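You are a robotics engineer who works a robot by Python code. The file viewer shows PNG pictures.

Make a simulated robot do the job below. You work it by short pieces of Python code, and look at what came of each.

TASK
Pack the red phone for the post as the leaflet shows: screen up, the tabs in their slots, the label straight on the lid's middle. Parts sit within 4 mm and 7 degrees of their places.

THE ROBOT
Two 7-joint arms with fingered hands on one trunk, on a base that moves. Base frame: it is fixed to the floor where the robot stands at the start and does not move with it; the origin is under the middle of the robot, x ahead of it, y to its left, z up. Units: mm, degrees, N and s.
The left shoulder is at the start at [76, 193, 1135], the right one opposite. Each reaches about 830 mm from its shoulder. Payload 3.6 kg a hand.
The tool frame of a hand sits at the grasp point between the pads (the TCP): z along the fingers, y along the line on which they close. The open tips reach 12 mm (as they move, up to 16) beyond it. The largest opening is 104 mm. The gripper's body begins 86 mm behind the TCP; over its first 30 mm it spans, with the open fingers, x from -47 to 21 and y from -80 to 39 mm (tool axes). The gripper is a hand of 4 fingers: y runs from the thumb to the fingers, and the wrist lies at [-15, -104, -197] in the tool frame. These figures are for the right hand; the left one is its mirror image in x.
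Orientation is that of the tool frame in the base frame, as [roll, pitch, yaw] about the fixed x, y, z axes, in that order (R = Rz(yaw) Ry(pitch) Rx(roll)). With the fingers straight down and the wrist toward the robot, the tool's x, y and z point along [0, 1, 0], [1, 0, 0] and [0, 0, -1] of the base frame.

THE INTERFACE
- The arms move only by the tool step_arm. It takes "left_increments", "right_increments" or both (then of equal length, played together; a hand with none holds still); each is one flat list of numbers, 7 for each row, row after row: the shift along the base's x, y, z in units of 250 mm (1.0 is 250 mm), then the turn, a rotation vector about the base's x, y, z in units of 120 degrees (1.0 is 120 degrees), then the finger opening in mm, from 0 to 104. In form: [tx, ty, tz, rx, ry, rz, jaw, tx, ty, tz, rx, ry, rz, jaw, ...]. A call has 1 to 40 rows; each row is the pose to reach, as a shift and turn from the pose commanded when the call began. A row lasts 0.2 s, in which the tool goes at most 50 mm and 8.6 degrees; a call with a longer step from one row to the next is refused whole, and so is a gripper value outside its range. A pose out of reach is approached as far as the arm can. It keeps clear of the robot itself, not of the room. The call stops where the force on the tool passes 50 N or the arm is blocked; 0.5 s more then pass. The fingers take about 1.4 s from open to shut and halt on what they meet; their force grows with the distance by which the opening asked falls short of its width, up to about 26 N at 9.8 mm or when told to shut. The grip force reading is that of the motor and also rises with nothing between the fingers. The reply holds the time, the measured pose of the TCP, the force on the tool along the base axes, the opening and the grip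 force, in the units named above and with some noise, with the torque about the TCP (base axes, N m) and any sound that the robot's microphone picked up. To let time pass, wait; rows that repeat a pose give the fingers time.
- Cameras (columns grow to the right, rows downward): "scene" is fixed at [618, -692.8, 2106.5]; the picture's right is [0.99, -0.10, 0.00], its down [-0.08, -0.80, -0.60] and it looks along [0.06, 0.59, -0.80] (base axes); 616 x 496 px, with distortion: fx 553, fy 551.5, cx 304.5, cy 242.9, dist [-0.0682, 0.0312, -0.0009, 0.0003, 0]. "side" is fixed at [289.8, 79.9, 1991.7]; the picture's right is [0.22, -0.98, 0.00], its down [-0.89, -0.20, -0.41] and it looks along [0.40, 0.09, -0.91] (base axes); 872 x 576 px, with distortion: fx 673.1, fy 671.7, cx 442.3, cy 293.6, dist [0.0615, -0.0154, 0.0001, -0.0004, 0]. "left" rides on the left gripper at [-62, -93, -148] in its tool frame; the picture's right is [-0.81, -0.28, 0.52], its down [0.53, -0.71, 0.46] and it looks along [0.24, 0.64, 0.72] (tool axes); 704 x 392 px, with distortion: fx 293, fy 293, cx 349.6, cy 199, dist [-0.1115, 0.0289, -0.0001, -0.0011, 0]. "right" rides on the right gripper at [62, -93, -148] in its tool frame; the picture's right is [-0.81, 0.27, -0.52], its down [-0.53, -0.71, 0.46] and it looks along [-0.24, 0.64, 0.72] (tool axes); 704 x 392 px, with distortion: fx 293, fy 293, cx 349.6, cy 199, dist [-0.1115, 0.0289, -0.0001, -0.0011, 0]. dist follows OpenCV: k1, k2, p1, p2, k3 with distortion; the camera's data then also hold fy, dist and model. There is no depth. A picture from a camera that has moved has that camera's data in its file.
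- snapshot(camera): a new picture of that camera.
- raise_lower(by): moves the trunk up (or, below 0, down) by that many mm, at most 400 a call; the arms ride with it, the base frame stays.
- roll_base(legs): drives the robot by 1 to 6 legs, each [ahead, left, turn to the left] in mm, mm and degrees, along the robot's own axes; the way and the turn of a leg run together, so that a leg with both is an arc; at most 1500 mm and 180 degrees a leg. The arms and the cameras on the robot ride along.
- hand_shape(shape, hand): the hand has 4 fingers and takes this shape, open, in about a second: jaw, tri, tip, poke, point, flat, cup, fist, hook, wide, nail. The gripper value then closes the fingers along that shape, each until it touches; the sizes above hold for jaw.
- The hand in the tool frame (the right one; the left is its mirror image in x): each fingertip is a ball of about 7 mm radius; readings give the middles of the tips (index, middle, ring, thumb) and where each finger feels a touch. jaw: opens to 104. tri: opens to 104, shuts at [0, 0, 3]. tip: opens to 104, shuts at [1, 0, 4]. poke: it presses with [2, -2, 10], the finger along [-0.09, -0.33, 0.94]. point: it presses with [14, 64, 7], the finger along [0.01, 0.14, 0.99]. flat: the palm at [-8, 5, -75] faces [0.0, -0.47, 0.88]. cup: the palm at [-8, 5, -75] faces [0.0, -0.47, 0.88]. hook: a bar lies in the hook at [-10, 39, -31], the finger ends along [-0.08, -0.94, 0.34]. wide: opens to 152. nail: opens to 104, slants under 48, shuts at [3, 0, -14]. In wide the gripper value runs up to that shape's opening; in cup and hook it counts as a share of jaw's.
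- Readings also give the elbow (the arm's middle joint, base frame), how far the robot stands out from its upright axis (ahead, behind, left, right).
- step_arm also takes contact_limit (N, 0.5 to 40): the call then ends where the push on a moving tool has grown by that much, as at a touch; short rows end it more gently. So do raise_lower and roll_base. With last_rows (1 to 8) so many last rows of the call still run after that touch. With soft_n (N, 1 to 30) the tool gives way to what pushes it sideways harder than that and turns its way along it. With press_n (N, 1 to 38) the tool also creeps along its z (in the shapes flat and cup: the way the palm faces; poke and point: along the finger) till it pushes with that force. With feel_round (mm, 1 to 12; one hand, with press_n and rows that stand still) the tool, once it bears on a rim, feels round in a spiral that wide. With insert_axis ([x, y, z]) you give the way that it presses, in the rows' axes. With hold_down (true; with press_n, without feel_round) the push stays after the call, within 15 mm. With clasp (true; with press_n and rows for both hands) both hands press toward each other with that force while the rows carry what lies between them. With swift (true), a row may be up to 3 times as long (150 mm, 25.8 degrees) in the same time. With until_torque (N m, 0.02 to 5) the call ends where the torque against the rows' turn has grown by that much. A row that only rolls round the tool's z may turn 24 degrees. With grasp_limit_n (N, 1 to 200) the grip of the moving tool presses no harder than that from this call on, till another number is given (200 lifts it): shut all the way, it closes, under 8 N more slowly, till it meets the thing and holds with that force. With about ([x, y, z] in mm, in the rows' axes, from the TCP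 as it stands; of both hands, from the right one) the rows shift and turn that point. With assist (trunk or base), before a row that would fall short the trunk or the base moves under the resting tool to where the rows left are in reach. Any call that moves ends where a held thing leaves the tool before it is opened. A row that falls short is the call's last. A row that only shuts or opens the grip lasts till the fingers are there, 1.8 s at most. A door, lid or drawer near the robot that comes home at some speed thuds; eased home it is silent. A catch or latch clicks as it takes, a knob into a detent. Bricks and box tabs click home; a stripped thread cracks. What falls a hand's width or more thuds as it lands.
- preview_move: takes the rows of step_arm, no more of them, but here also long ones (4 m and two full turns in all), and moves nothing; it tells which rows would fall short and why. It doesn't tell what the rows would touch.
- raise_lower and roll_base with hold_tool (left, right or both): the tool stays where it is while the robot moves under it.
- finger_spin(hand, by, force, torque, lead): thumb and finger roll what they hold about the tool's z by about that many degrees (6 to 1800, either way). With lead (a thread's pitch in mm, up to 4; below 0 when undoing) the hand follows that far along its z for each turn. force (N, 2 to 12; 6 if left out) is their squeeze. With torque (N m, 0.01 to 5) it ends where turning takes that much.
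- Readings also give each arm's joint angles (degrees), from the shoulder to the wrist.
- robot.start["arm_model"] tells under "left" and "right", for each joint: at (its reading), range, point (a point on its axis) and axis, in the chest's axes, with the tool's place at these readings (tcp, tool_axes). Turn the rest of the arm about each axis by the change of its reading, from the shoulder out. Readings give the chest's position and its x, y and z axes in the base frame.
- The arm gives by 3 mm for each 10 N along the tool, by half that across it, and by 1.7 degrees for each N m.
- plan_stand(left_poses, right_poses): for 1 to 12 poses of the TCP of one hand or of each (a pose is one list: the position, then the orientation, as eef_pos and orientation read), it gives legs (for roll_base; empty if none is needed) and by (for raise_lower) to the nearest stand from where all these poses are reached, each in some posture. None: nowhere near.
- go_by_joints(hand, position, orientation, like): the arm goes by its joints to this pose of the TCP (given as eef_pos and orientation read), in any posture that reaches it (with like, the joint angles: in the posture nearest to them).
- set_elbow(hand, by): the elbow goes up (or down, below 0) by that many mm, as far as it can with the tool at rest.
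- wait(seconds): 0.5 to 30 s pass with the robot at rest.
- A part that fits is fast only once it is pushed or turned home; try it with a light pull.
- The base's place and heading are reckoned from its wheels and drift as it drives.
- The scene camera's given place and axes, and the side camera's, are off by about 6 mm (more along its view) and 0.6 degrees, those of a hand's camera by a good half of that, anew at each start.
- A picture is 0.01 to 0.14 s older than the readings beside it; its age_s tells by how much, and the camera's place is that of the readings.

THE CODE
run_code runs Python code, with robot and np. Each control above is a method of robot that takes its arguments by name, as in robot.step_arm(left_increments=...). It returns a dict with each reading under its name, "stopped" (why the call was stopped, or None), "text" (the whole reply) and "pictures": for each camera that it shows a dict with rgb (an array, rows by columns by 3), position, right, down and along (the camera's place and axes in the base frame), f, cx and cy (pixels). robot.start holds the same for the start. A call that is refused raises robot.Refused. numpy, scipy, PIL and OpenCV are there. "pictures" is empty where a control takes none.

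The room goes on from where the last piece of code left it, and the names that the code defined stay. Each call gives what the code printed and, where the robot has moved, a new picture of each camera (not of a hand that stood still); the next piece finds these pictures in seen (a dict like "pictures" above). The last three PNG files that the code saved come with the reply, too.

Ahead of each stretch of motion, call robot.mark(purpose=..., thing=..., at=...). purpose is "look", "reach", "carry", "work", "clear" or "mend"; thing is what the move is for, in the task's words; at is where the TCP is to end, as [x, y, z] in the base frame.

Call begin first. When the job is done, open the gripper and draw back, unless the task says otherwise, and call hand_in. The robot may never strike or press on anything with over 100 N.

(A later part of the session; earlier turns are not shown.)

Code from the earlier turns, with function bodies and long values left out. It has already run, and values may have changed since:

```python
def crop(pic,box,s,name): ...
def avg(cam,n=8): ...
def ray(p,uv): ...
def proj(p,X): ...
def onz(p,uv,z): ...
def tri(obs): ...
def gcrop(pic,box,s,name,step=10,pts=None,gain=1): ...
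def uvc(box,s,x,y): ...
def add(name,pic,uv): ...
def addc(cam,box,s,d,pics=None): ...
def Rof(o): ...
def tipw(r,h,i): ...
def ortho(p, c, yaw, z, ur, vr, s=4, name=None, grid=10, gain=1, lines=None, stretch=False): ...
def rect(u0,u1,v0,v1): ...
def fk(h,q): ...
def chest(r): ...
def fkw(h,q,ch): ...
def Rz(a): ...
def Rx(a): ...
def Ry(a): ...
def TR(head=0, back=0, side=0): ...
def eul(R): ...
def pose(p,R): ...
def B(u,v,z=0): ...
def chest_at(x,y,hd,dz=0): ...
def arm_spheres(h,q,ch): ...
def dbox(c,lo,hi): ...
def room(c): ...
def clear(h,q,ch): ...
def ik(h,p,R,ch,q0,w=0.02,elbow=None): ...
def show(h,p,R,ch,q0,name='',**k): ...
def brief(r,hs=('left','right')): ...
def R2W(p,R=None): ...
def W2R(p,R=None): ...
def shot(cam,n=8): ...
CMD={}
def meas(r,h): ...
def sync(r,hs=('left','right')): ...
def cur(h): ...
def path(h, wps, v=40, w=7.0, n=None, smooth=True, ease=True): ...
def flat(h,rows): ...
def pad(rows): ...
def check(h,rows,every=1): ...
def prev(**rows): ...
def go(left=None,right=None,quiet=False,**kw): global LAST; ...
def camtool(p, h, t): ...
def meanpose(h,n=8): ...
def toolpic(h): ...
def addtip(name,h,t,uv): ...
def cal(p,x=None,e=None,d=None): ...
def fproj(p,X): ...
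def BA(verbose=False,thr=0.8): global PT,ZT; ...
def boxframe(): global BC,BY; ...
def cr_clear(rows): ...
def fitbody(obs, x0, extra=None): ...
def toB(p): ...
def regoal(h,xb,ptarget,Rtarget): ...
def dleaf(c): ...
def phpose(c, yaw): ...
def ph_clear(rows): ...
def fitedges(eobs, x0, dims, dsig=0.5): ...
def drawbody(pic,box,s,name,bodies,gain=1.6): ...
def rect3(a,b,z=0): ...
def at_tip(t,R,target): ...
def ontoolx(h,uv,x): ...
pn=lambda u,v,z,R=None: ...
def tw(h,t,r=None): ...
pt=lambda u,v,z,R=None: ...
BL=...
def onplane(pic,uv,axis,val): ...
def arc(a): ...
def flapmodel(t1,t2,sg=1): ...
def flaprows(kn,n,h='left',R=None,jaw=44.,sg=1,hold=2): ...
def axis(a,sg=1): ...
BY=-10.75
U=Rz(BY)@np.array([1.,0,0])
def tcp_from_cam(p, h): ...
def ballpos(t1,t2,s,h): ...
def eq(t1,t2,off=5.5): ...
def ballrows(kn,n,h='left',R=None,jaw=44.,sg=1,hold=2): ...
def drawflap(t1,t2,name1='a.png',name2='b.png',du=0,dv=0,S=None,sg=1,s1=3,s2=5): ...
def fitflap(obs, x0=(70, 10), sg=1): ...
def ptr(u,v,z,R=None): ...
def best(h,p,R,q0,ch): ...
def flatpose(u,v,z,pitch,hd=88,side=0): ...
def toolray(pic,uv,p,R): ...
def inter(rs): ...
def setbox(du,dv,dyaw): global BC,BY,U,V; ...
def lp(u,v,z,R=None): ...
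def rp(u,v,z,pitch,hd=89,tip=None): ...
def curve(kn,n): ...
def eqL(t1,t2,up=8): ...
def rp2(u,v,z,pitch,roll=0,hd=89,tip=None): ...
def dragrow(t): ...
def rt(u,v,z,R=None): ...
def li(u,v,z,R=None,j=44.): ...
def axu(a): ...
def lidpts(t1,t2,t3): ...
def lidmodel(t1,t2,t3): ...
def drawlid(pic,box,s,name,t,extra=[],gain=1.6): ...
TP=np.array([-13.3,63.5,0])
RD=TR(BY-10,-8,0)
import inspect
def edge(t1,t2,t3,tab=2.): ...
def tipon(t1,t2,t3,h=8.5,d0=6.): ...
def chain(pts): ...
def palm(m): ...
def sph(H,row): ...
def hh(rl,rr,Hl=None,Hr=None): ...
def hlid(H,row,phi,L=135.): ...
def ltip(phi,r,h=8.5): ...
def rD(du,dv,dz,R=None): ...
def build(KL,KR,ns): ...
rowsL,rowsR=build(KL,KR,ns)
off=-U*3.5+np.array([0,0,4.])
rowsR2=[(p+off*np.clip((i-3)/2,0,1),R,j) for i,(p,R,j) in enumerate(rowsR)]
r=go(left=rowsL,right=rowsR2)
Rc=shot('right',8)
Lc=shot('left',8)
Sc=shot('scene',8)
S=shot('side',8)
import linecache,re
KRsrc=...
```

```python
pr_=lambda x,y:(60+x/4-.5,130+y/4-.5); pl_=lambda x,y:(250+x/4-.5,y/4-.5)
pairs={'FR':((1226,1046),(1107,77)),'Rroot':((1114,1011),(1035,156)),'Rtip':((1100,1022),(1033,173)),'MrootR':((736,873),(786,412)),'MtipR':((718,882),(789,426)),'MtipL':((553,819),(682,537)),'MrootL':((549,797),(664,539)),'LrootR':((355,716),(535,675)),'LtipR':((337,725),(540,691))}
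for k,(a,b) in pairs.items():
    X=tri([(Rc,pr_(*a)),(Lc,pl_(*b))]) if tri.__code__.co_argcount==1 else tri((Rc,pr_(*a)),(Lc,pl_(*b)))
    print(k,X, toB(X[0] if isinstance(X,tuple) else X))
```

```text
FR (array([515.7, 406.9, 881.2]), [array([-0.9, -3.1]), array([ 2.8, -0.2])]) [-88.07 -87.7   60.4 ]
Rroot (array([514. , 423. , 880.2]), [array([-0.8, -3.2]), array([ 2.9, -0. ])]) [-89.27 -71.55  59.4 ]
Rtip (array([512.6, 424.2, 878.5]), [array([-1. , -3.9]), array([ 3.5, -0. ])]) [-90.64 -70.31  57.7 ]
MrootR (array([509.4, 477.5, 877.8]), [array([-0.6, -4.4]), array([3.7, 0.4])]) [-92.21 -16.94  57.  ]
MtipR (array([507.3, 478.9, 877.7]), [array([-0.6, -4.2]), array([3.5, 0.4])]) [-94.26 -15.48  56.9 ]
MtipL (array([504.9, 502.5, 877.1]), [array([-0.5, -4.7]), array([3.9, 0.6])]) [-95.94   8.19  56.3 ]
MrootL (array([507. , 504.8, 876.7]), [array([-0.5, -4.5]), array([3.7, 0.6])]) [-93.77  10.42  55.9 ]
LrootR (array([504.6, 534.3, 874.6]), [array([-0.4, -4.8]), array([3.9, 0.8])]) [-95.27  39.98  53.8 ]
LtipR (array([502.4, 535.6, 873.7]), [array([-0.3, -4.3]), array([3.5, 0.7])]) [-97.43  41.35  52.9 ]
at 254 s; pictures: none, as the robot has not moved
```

```python
cR,cL=cal(Rc),cal(Lc)
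for k,(a,b) in pairs.items():
    X=tri([(cR,pr_(*a)),(cL,pl_(*b))]); print(k,toB(X[0]),X[1])
for z in (31.5,32.5):
    print(z,'R back',toB(onz(cR,pr_(556,112),ZT+z)),toB(onz(cR,pr_(1290,412),ZT+z)),'L back',toB(onz(cL,pl_(485,0),ZT+z)),toB(onz(cL,pl_(78,448),ZT+z)))
    print('  R crease',toB(onz(cR,pr_(480,555),ZT+z)),toB(onz(cR,pr_(1000,765),ZT+z)))
print('strip edge L',toB(onz(cL,pl_(620,616),ZT)),toB(onz(cL,pl_(860,350),ZT)))
```

```text
FR [-75.4  -98.89  34.3 ] [array([0.4, 1.5]), array([-1.4,  0. ])]
Rroot [-77.32 -79.92  34.6 ] [array([0.4, 1.6]), array([-1.5, -0. ])]
Rtip [-78.78 -78.58  32.8 ] [array([0.2, 1. ]), array([-0.9, -0. ])]
MrootR [-82.24 -18.24  36.5 ] [array([0.2, 1.6]), array([-1.4, -0.2])]
MtipR [-84.59 -16.57  36.7 ] [array([0.2, 1.8]), array([-1.5, -0.2])]
MtipL [-86.9    9.31  37.7 ] [array([0.1, 1.6]), array([-1.4, -0.2])]
MrootL [-84.53  11.64  37.3 ] [array([0.2, 1.9]), array([-1.6, -0.3])]
LrootR [-86.86  43.33  36.8 ] [array([0.1, 1.9]), array([-1.5, -0.3])]
LtipR [-89.12  44.7   36.1 ] [array([0.1, 2.4]), array([-1.9, -0.4])]
31.5 R back [ 41.82 102.63  31.5 ] [ 55.38 -78.27  31.5 ] L back [ 50.61 -52.51  31.5 ] [41.09 85.65 31.5 ]
  R crease [-53.85  47.35  31.5 ] [-47.01 -48.21  31.5 ]
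32.5 R back [ 40.99 101.94  32.5 ] [ 54.49 -78.05  32.5 ] L back [ 49.37 -52.01  32.5 ] [39.9  85.41 32.5 ]
  R crease [-54.2   46.93  32.5 ] [-47.4  -48.15  32.5 ]
strip edge L [-72.06  22.35   0.  ] [-64.31 -49.7    0.  ]
at 254 s; pictures: none, as the robot has not moved
```

```python
setbox(-1.0,2.6,4.2)
drawlid(Rc,(60,130,420,392),4,'a.png',(89,90,3),gain=1.6)
drawlid(Lc,(250,0,550,220),4,'b.png',(89,90,3),gain=1.6)
drawlid(S,(160,300,300,430),7,'c.png',(89,90,3),gain=1.6)
print(tw('left',TP))
```

```text
[599.97 499.82 820.8 ] 5.950000000000001
[-57.43  68.99  40.73]
at 254 s; pictures: a.png, b.png, c.png
```

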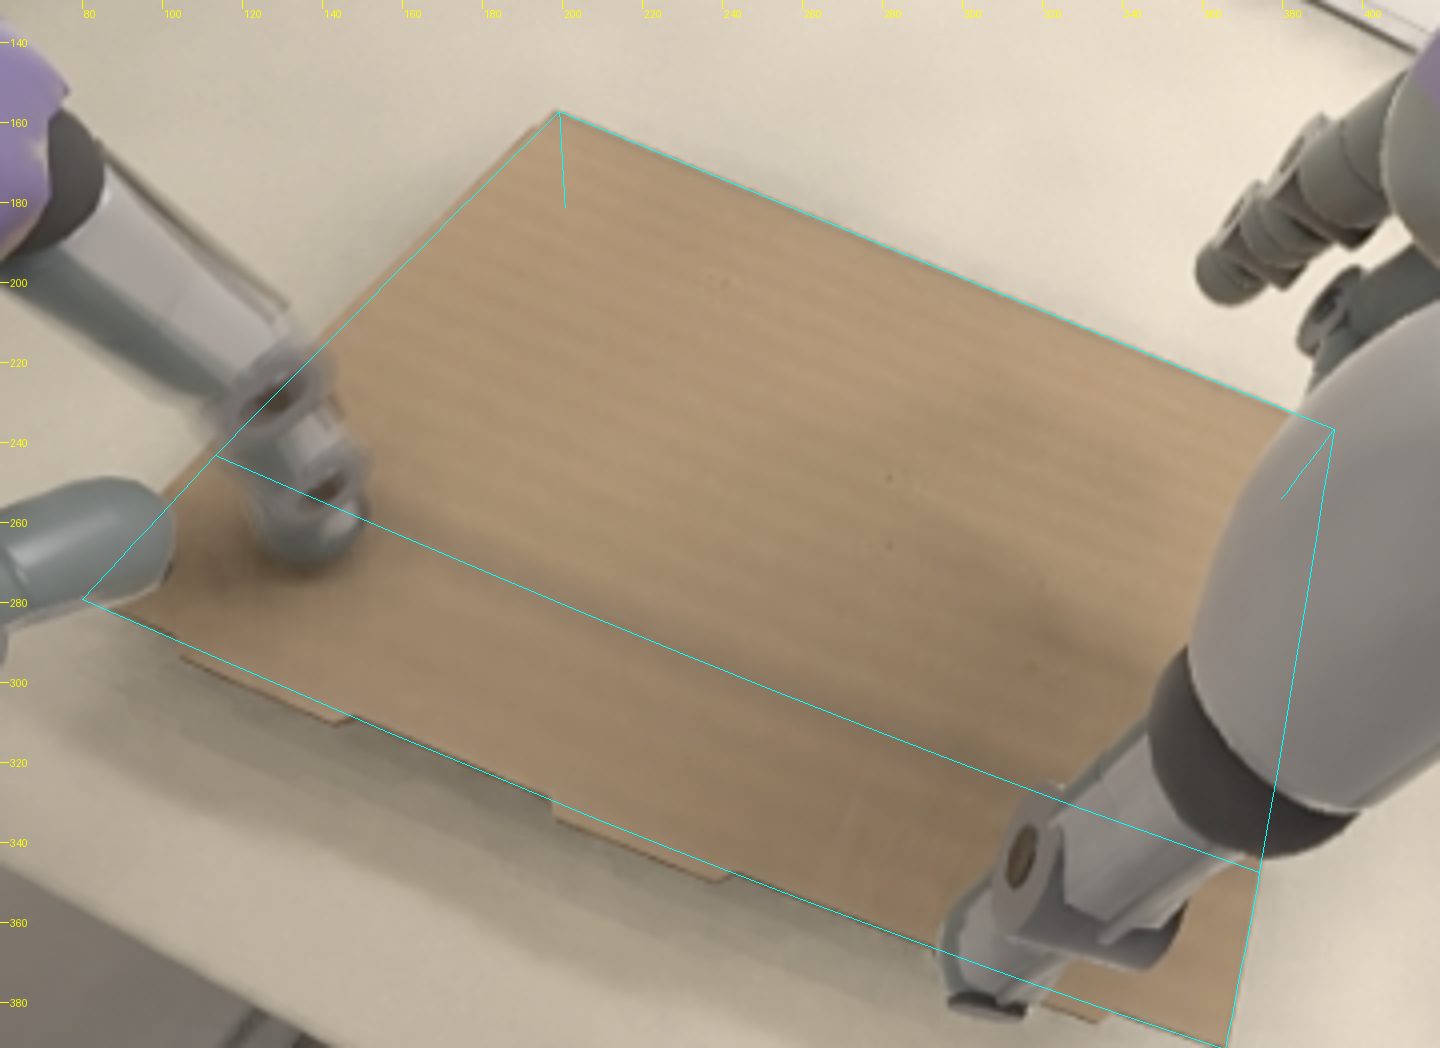

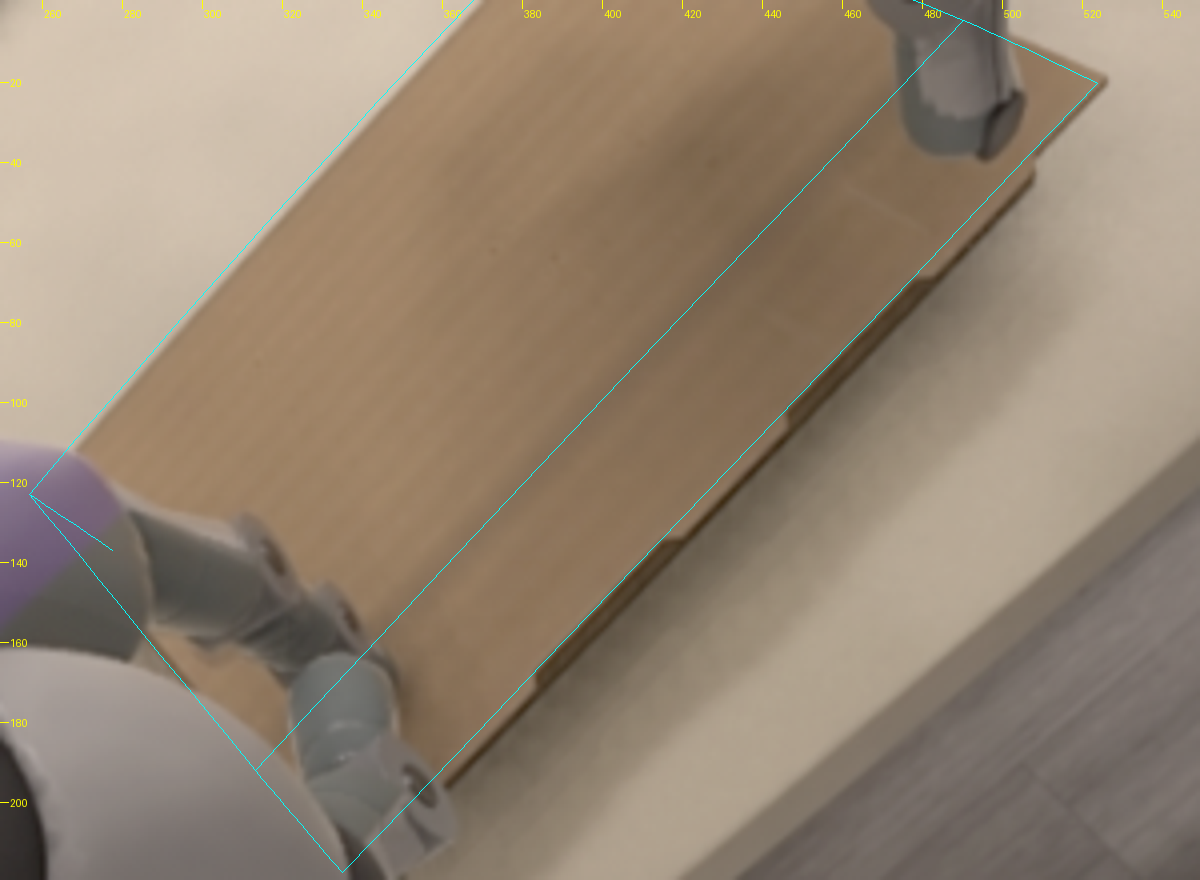

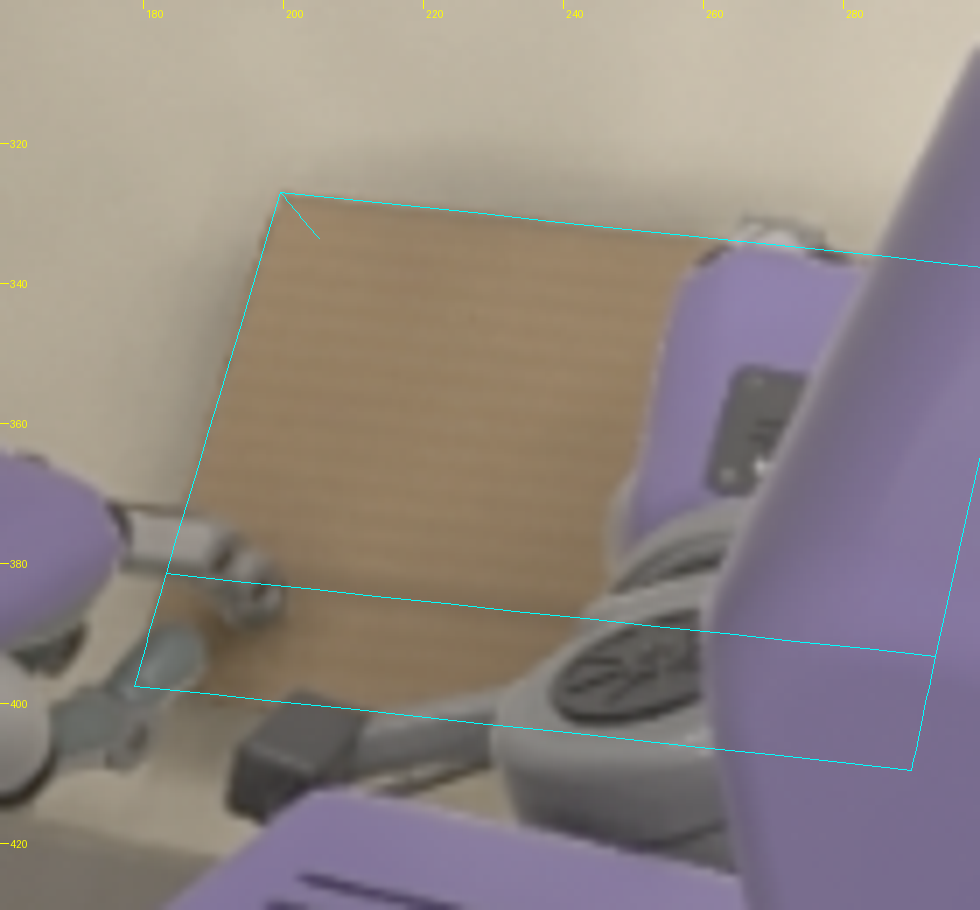

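```python
RG=TR(BY,0,15)
robot.mark(purpose='reach',thing='front wall of the box',at=[float(x) for x in W2R(B(-8,-52,48),RG)[0]])
r=robot.hand_shape(shape='wide',hand='right'); LAST=r; CMD['right'][2]=152.; brief(r)
RL2=TR(BY-28,-14,0)
rl=path('left',[lp(-37,70,40.4,RL2)],v=8,w=3.5)
rr=path('right',[(B(-8,-52,50),RG,122.)],n=len(rl))
rr2=[(B(u,-52,z),RG,o) for u,z,o in [(-8,40,122),(-7,28,118),(-5.5,23.5,114),(-4,20,110),(-2.5,18,106),(-1,17,98)]]
print(len(rl),hh(rl[-1],rr2[-1]))
prev(left=rl,right=rr+rr2)
```

```text
t 254.7 stopped: None
left [476.5, 586.1, 878.8] [-164.2, 0.1, 81.8] F [0.6, 0.4, 0.3] M [-0.01, -0.05, 0.05] w 95.9 gf 0.1 point 
   tips [[-13.2, 61.9, 0.5], [10.0, -7.4, -57.2], [24.3, -9.6, -63.4], [-18.7, 30.5, -27.1]] q [-21.4, 39.2, 66.8, 141.8, 75.2, -92.8, -3.9] el [162.0, 599.1, 988.4]
right [578.1, 444.9, 901.5] [175.2, -15.1, 95.8] F [0.0, -0.2, 0.6] M [-0.01, 0.0, 0.03] w 150.6 gf 0.0 wide 
   tips [[6.1, 81.7, -14.1], [-10.7, 77.1, -10.4], [-27.7, 74.8, -12.8], [1.6, -83.2, -14.4]] q [102.7, -18.4, -92.6, 107.3, -149.7, 104.4, -64.4] el [603.5, 115.9, 1047.6]
  | left_touch: [[-9.9, 67.3, 4.8], -, -, -]
  | robot x, y, heading: [254.7, 184.6, -0.2]
  | chest position: [313.0, 186.8, 1146.4]
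5 (np.float64(84.68474999659018), array([-49.,  83., 153.]), array([-94., -30., 176.]))
left rows 11 min clearance (64, 'ball', 'wall') max ik err 0.0 end q [-19.  45.  63. 134.  80. -90. -18.] elbow [188. 620. 995.]
right rows 11 min clearance (50, 'ball', 'printer') max ik err 0.0 end q [  98.  -14.  -97.  100. -151.   92.  -68.] elbow [ 601.   98. 1021.]
every row is in reach
left fingertips at the last pose, as now bent (base frame): [[554.0, 567.0, 861.0], [513.0, 608.0, 934.0], [518.0, 623.0, 940.0], [530.0, 571.0, 895.0]]
right fingertips at the last pose, as now bent (base frame): [[685.0, 460.0, 854.0], [682.0, 444.0, 846.0], [682.0, 427.0, 844.0], [521.0, 439.0, 852.0]]
at 255 s; pictures: scene, right, side
```

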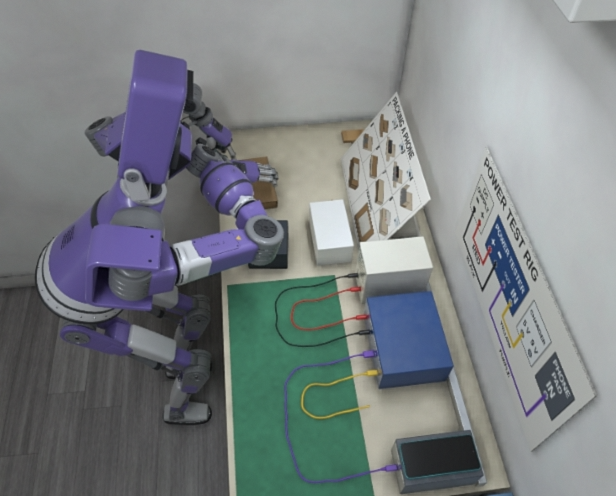

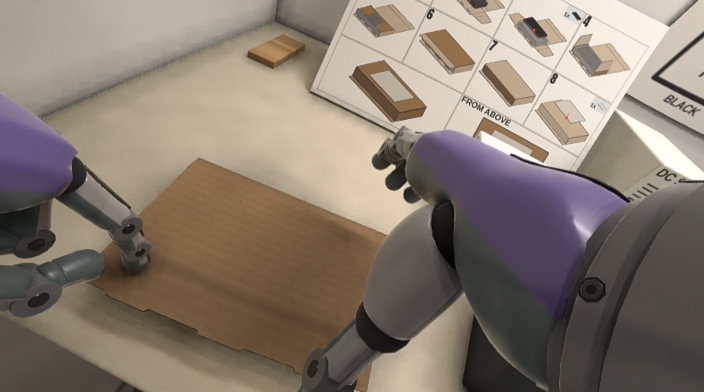

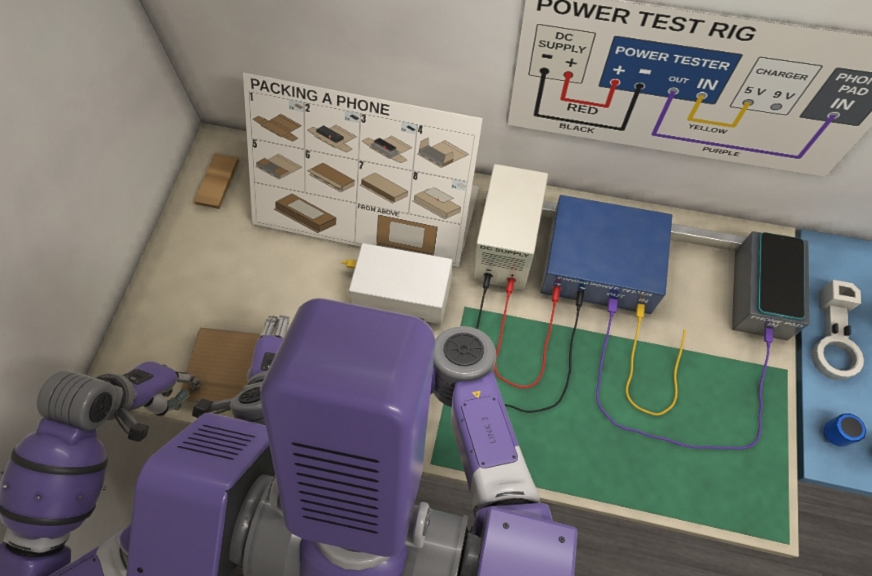

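```python
rl=path('left',[lp(-38,70,40.4,RL2)],n=7)
rr=path('right',[(B(-8,-50,44),RG,122.)],n=5)
r=go(left=rl,right=rr)
print('ltip',tw('left',TP)); print([tw('right',t_) for t_ in r['right_fingertips']])
Rc=shot('right',2); drawlid(Rc,(40,100,420,392),3,'a.png',(89,90,3),gain=1.6)
```

```text
t 256.6 stopped: None
left [502.3, 602.2, 876.2] [-166.1, -0.2, 67.8] F [0.9, 0.9, 1.1] M [-0.03, -0.06, -0.01] w 0.3 gf 0.1 point 
   tips [[-13.4, 62.9, -0.2], [10.0, -7.4, -57.2], [24.3, -9.6, -63.4], [-18.7, 30.5, -27.1]] q [-19.4, 44.8, 63.8, 133.9, 80.0, -89.9, -18.5] el [189.7, 616.3, 996.1]
right [598.2, 451.7, 865.4] [179.6, -15.3, 96.1] F [-0.6, -0.2, 0.2] M [0.05, 0.03, 0.01] w 121.5 gf 0.0 wide 
   tips [[5.8, 66.8, -1.8], [-11.2, 67.1, -1.1], [-26.8, 68.1, -4.8], [0.5, -67.7, -3.9]] q [100.5, -15.9, -94.3, 101.6, -148.8, 95.1, -67.6] el [605.3, 108.1, 1032.9]
  | left_touch: [[-13.8, 66.2, 6.3], -, -, -]
  | left joints allow a turn about the tool's z of: [190.0, -20.0]
  | right joints allow a turn about the tool's z of: [20.0, -100.0]
  | robot x, y, heading: [254.8, 184.6, -0.2]
  | chest position: [312.9, 186.8, 1146.4]
  world left [503.05 600.62 876.2 ]
  world right [598.82 450.04 865.4 ]
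ltip [-37.88  69.51  40.09]
[array([ 60.48, -44.28,  48.31]), array([ 60.81, -60.49,  43.15]), array([ 61.81, -76.51,  42.61]), array([-74.03, -49.93,  48.03])]
at 257 s; pictures: scene, right, left, side, a.png
```

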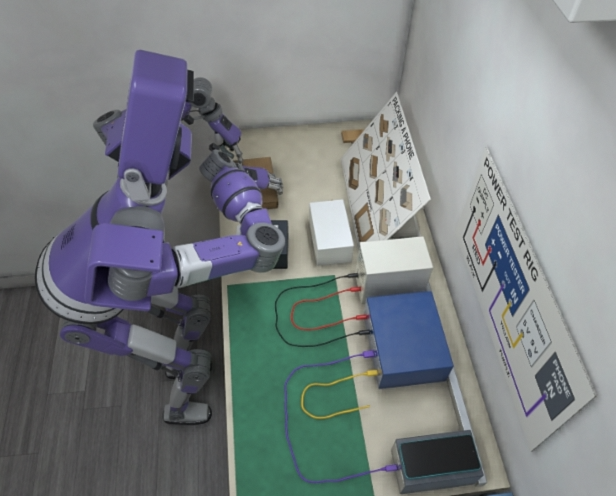

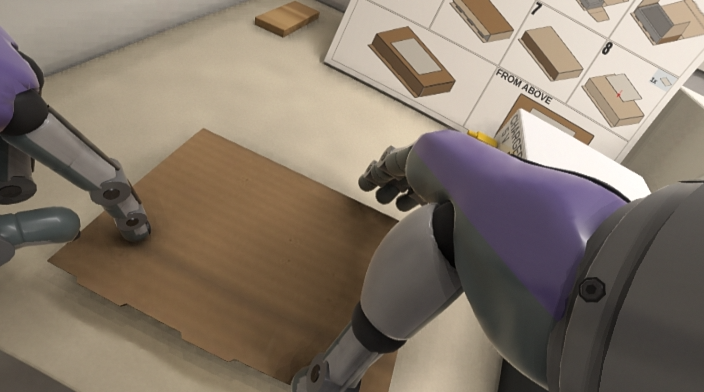

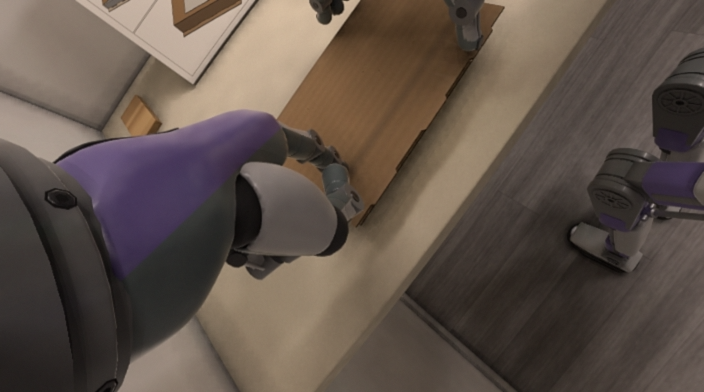

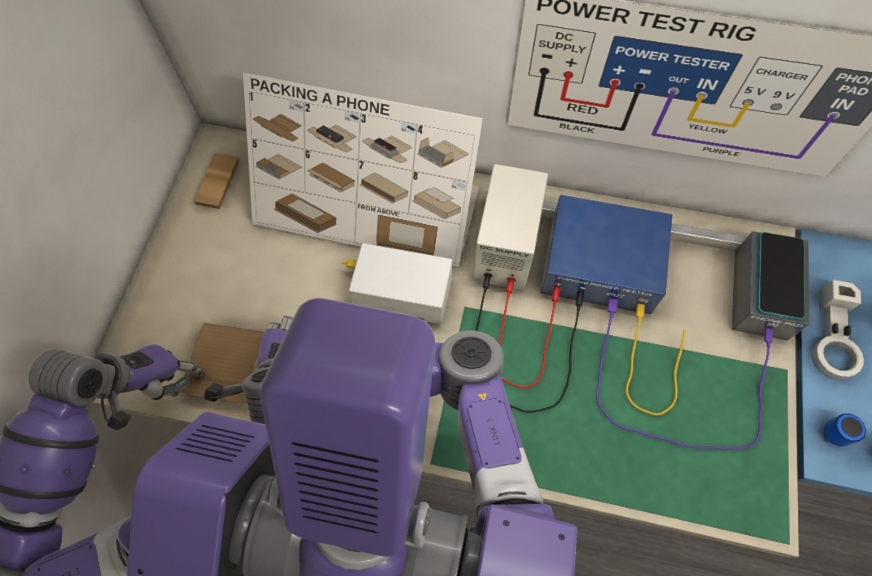

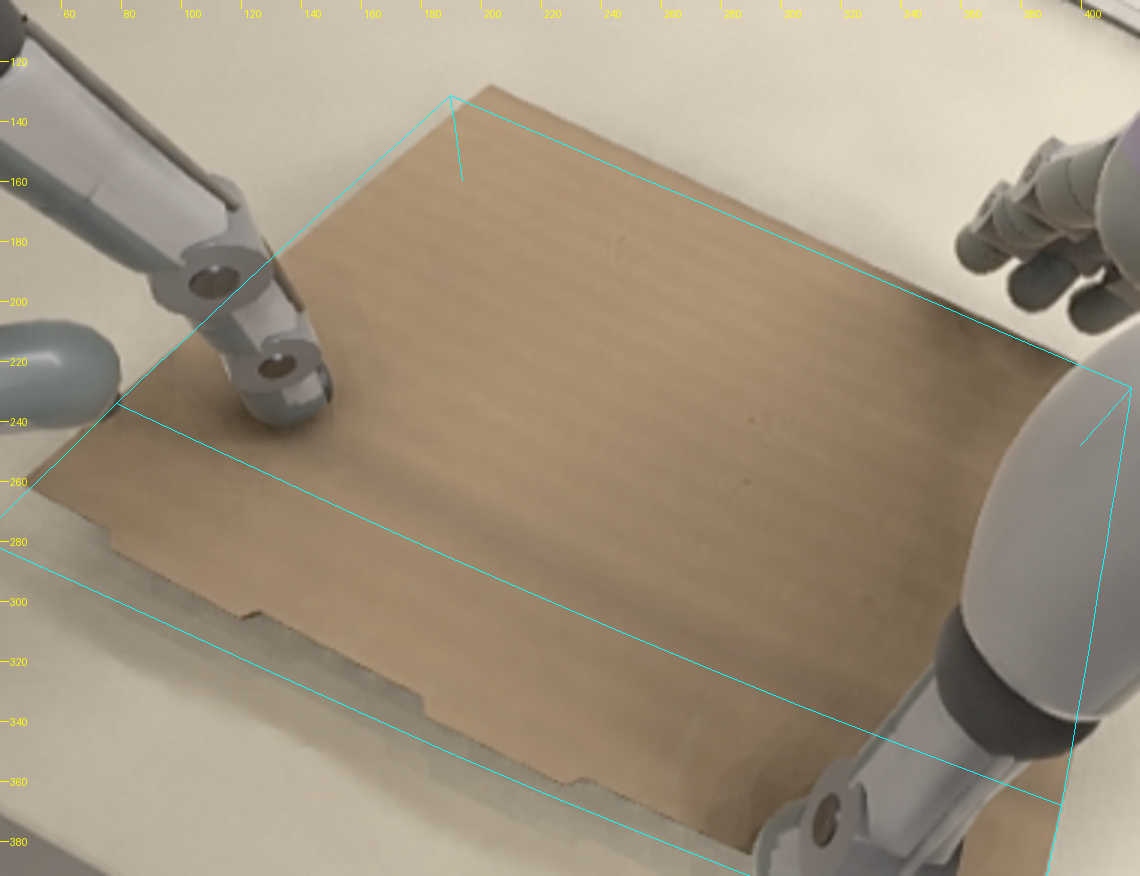

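```python
cR=cal(Rc); p3=lambda x,y:(40+x/3-.5,100+y/3-.5)
for k,xy in {'BL':(490,85),'B2':(1075,362),'FL':(24,483),'LrL':(108,529),'LtL':(110,548),'LtR':(243,618),'LrR':(260,611),'MrL':(421,695),'MtL':(425,714),'MtR':(566,784),'MrR':(584,777),'e':(748,853)}.items():
    print(k,toB(onz(cR,p3(*xy),ZT+31.5)).round(1),toB(onz(cR,p3(*xy),ZT+33)).round(1))
```

```text
BL [59.4 90.4 31.5] [58.1 89.4 33. ]
B2 [ 51.1 -79.6  31.5] [ 49.8 -79.2  33. ]
FL [-70.6  98.5  31.5] [-70.8  97.3  33. ]
LrL [-71.6  80.7  31.5] [-71.8  79.7  33. ]
LtL [-74.2  77.9  31.5] [-74.3  77.   33. ]
LtR [-75.3  51.   31.5] [-75.4  50.3  33. ]
LrR [-73.2  49.4  31.5] [-73.4  48.7  33. ]
MrL [-74.7  17.6  31.5] [-74.9  17.2  33. ]
MtL [-77.1  15.3  31.5] [-77.2  14.9  33. ]
MtR [-78.3 -11.2  31.5] [-78.5 -11.4  33. ]
MrR [-76.3 -13.4  31.5] [-76.5 -13.5  33. ]
e [-77.7 -43.8  31.5] [-77.9 -43.7  33. ]
at 257 s; pictures: none, as the robot has not moved
```

```python
setbox(4,-2,-2.85); RG=TR(BY,0,15)
print([tw('right',t_).round(1) for t_ in LAST['right_fingertips']],tw('left',TP))
rr=[(B(u,-48,z),RG,o) for u,z,o in [(-6.5,41,122),(-6,35,122),(-6,30,122),(-6,25.5,118),(-5,22.4,114),(-3.3,20.2,110),(-1.6,19.2,106),(-0.6,18.6,97),(-0.6,18.6,97),(-0.6,18.6,97)]]
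robot.mark(purpose='work',thing='front wall with the tabs',at=[float(x) for x in W2R(rr[-1][0],RG)[0]])
r=go(right=rr,grasp_limit_n=18)
print([tw('right',t_).round(1) for t_ in r['right_fingertips']]); print([l for l in r['text'].split('\n') if l.startswith('left_wrist') or 'touch' in l])
```

```text
[604.15 498.24 820.8 ] 3.100000000000001
[array([ 58.5, -39.4,  48.3]), array([ 59.6, -55.6,  43.2]), array([ 61.4, -71.5,  42.6]), array([-75.5, -51.8,  48. ])] [-45.38  69.34  40.09]
t 258.9 stopped: None
right [604.9, 451.8, 843.4] [179.5, -15.1, 93.5] F [-2.5, -0.2, 8.5] M [-0.01, -0.11, 0.11] w 112.9 gf 17.8 wide 
   tips [[6.1, 58.7, 1.1], [-10.9, 58.7, 1.8], [-28.0, 58.8, 0.3], [0.1, -57.5, 0.7]] q [99.0, -16.2, -96.7, 98.3, -150.5, 93.6, -65.6] el [604.4, 106.6, 1026.2]
  | right_touch: [[7.0, 54.3, -6.2], [-10.7, 53.6, 2.0], [-27.3, 53.2, -1.0], [0.4, -53.9, 1.5]]
  | right joints allow a turn about the tool's z of: [20.0, -110.0]
  | robot x, y, heading: [254.7, 184.6, -0.2]
  | chest position: [312.4, 186.5, 1146.5]
  world right [605.52 450.13 843.4 ]
[array([ 57.4, -41.7,  23.6]), array([ 57.5, -57.9,  18.5]), array([ 57.7, -74.8,  15.5]), array([-58.7, -48.1,  21.5])]
['left_wrist_force: [-1.4, -0.1, -0.7]', 'right_touch: [[7.0, 54.3, -6.2], [-10.7, 53.6, 2.0], [-27.3, 53.2, -1.0], [0.4, -53.9, 1.5]]']
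at 259 s; pictures: scene, right, side
```

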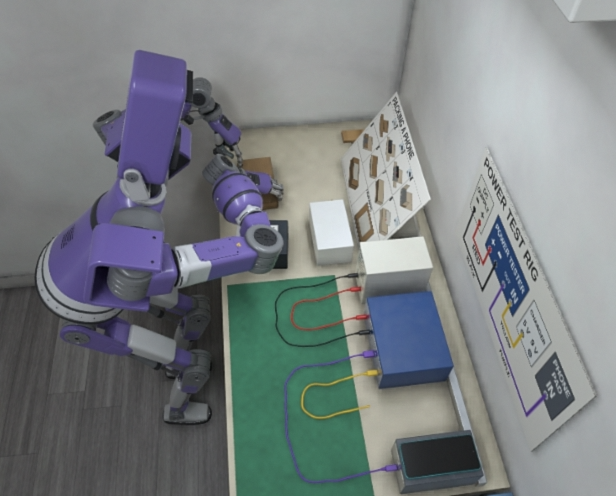

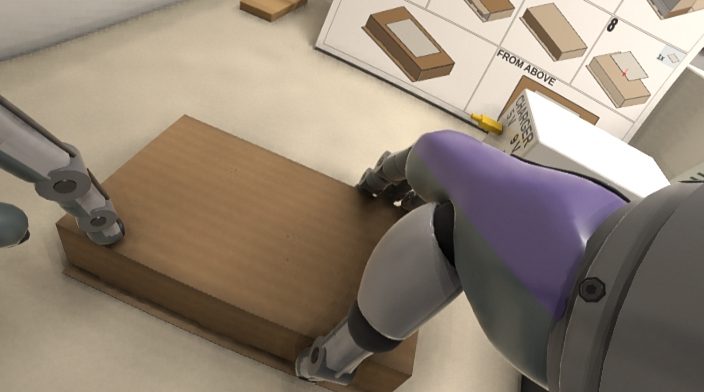

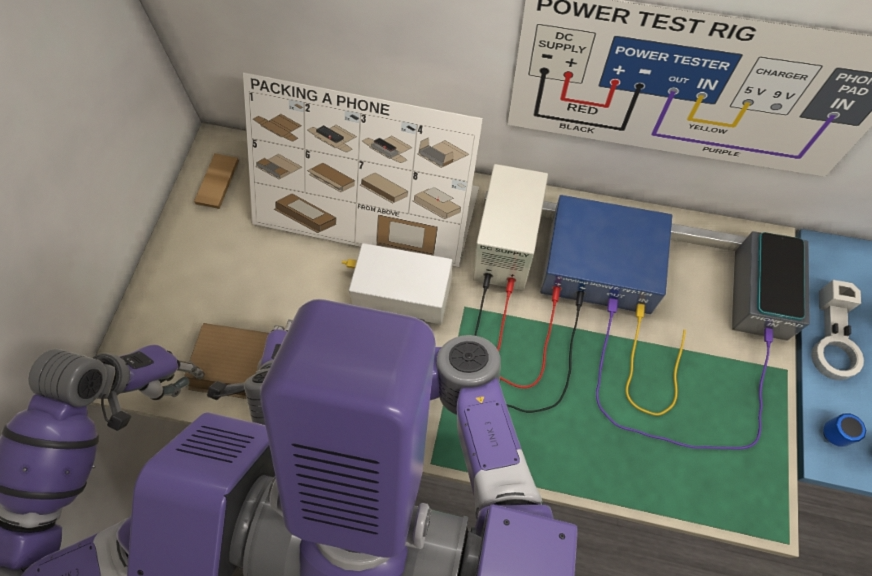

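```python
print(r['text'])
Rc=shot('right',12); Lc=shot('left',8)
gcrop(Rc,(45,200,325,392),5,'a.png',step=20,gain=2.0)
gcrop(Lc,(320,0,520,240),5,'b.png',step=20,gain=2.0)
drawlid(Rc,(40,100,440,392),3,'c.png',(90,90,90),gain=1.8)
```

```text
t: 258.9
left_eef_pos: [502.1, 602.3, 876.3]
left_orientation: [-165.8, -0.1, 68.0]
left_wrist_force: [-1.4, -0.1, -0.7]
left_mean force: [0.04, 0.07, -0.09]
left_moment: [0.0, 0.03, 0.0]
left_grip_width: 0.3
left_grasp_force: 0.1
left_shape: point
left_fingertips: [[-13.8, 62.7, -0.3], [10.0, -7.4, -57.2], [24.3, -9.6, -63.4], [-18.7, 30.5, -27.1]]
left_joint angles: [-19.4, 44.9, 63.7, 133.8, 79.9, -89.9, -18.4]
left_elbow: [189.7, 616.3, 996.1]
right_eef_pos: [604.9, 451.8, 843.4]
right_orientation: [179.5, -15.1, 93.5]
right_wrist_force: [-2.5, -0.2, 8.5]
right_mean force: [-3.07, -0.39, 8.55]
right_moment: [-0.01, -0.11, 0.11]
right_grip_width: 112.9
right_grasp_force: 17.8
right_shape: wide
right_fingertips: [[6.1, 58.7, 1.1], [-10.9, 58.7, 1.8], [-28.0, 58.8, 0.3], [0.1, -57.5, 0.7]]
right_touch: [[7.0, 54.3, -6.2], [-10.7, 53.6, 2.0], [-27.3, 53.2, -1.0], [0.4, -53.9, 1.5]]
right_joint angles: [99.0, -16.2, -96.7, 98.3, -150.5, 93.6, -65.6]
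right_elbow: [604.4, 106.6, 1026.2]
right joints allow a turn about the tool's z of: [20.0, -110.0]
trunk travel left (down, up): [-368.0, 168.0]
robot x, y, heading: [254.7, 184.6, -0.2]
stands out: [427.0, 268.0, 522.0, 260.0]
chest position: [312.4, 186.5, 1146.5]
chest axes: [[0.8622, -0.005, -0.5065], [0.006, 1.0, 0.0003], [0.5065, -0.0033, 0.8622]]
at 259 s; pictures: a.png, b.png, c.png
```

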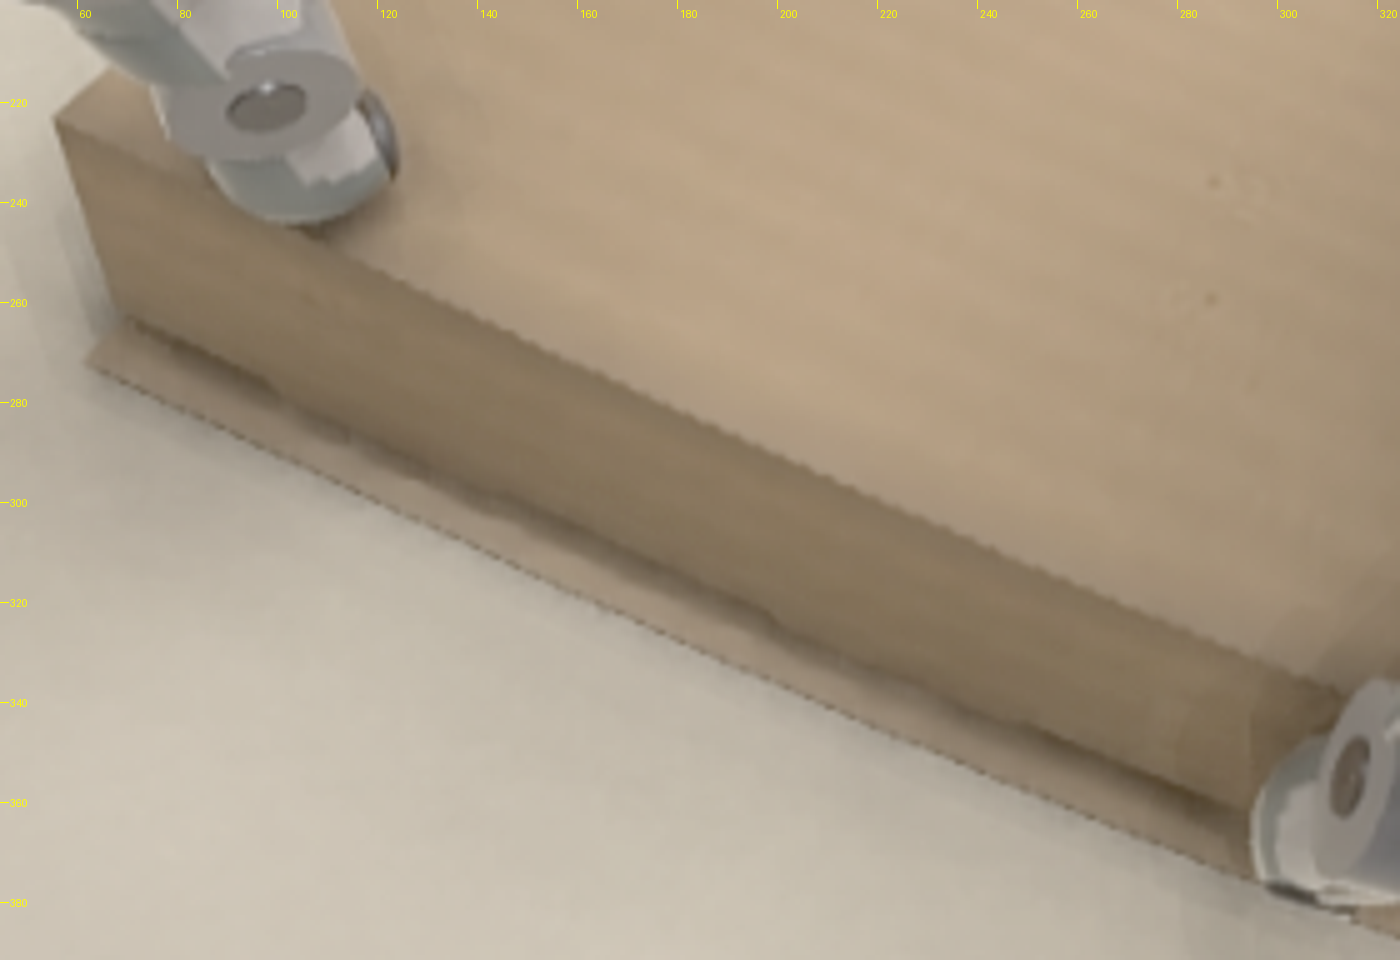

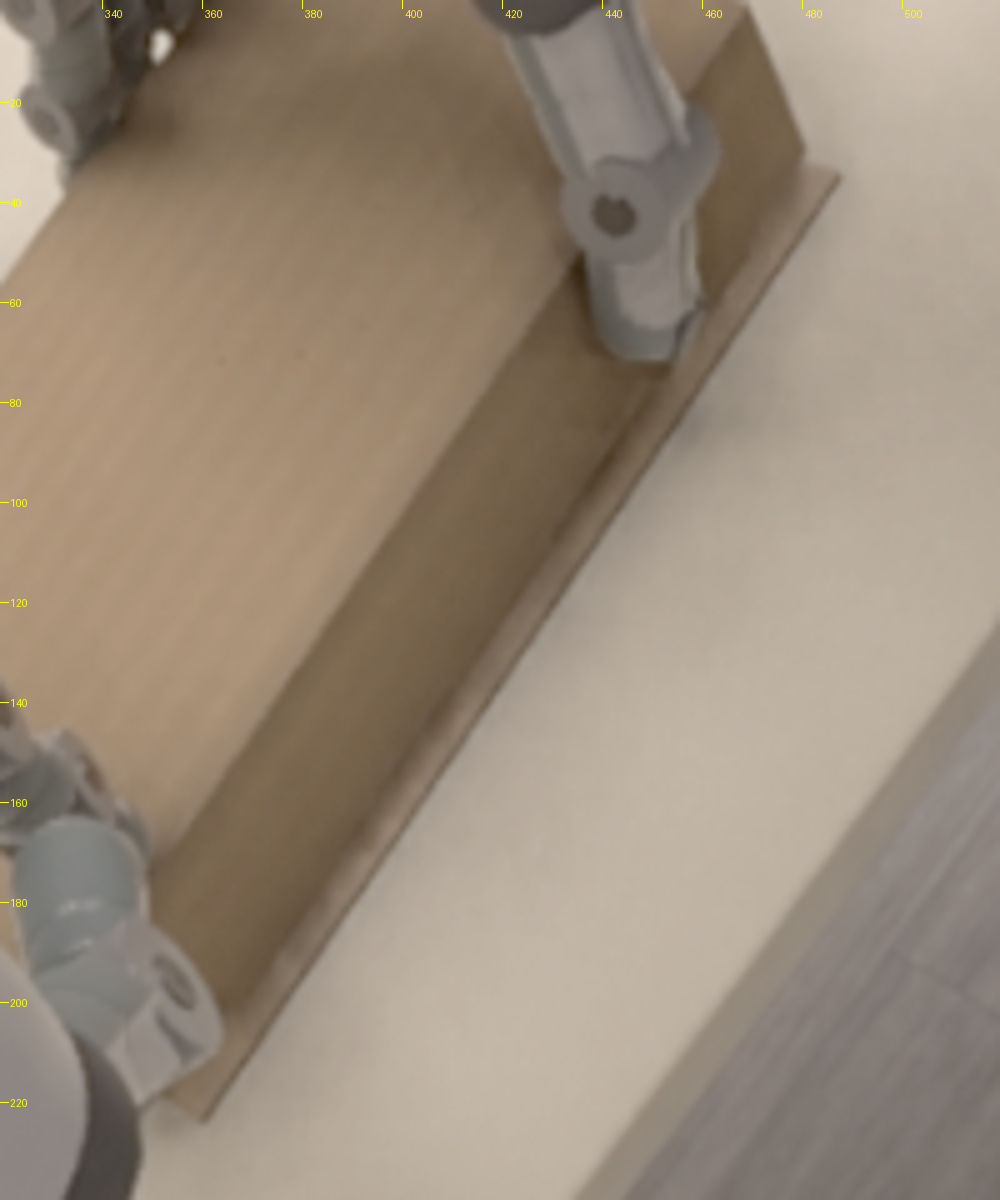

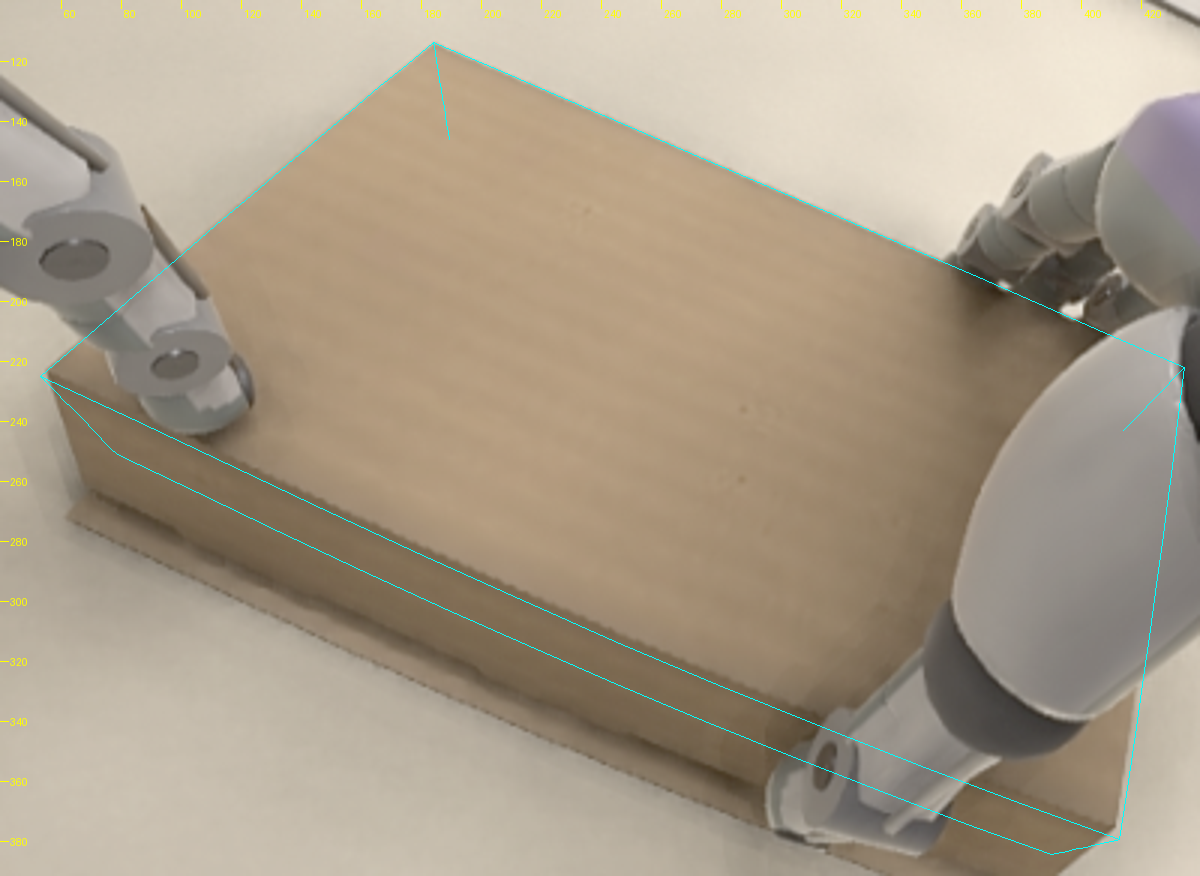

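```python
cR,cL=cal(Rc),cal(Lc)
def onv(c,uv,v):
    o=toB(np.array(c['position'])); d=toB(np.array(c['position'])+ray(c,uv)*100)-o; return (o+d*(v-o[1])/d[1]).round(1)
a5=lambda x,y:(45+x/5-.5,200+y/5-.5); b5=lambda x,y:(320+x/5-.5,y/5-.5)
for k,xy in {'top':(55,120),'bot':(117,313),'strip':(86,362)}.items(): print('R',k,onv(cR,a5(*xy),96),toB(onz(cR,a5(*xy),ZT+{'top':31,'bot':4,'strip':0}[k])))
for k,xy in {'top':(748,8),'bot':(806,150),'strip':(841,176)}.items(): print('L',k,onv(cL,b5(*xy),-96),toB(onz(cL,b5(*xy),ZT+{'top':31,'bot':4,'strip':0}[k])))
def ball(c,r=7):
    a=np.linspace(0,2*np.pi,17); return [(B(0,0,0),Rz(BY),[(c[0]+r*np.cos(x),c[1],c[2]+r*np.sin(x)) for x in a],'red')]
ex=sum([ball(tw('right',t_)) for t_ in LAST['right_fingertips']],[])+[(B(0,0,0),Rz(BY),[(-49,96,0),(-64,96,0),(-64,-96,0),(-49,-96,0)],'lime')]
drawlid(Rc,(40,100,440,392),3,'c.png',(90,90,70),extra=ex,gain=1.8)
drawlid(Lc,(320,0,520,240),5,'b.png',(90,90,70),extra=ex,gain=2)
```

```text
R top [-51.8  96.   31.2] [-51.8   96.18  31.  ]
R bot [-60.3  96.    2.7] [-60.54  95.07   4.  ]
R strip [-65.6  96.    0.4] [-65.56  96.24   0.  ]
L top [-51.9 -96.   30.1] [-52.55 -95.12  31.  ]
L bot [-59.9 -96.    2.7] [-60.59 -94.91   4.  ]
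L strip [-66.1 -96.   -1.3] [-66.73 -94.94   0.  ]
at 259 s; pictures: c.png, b.png
```

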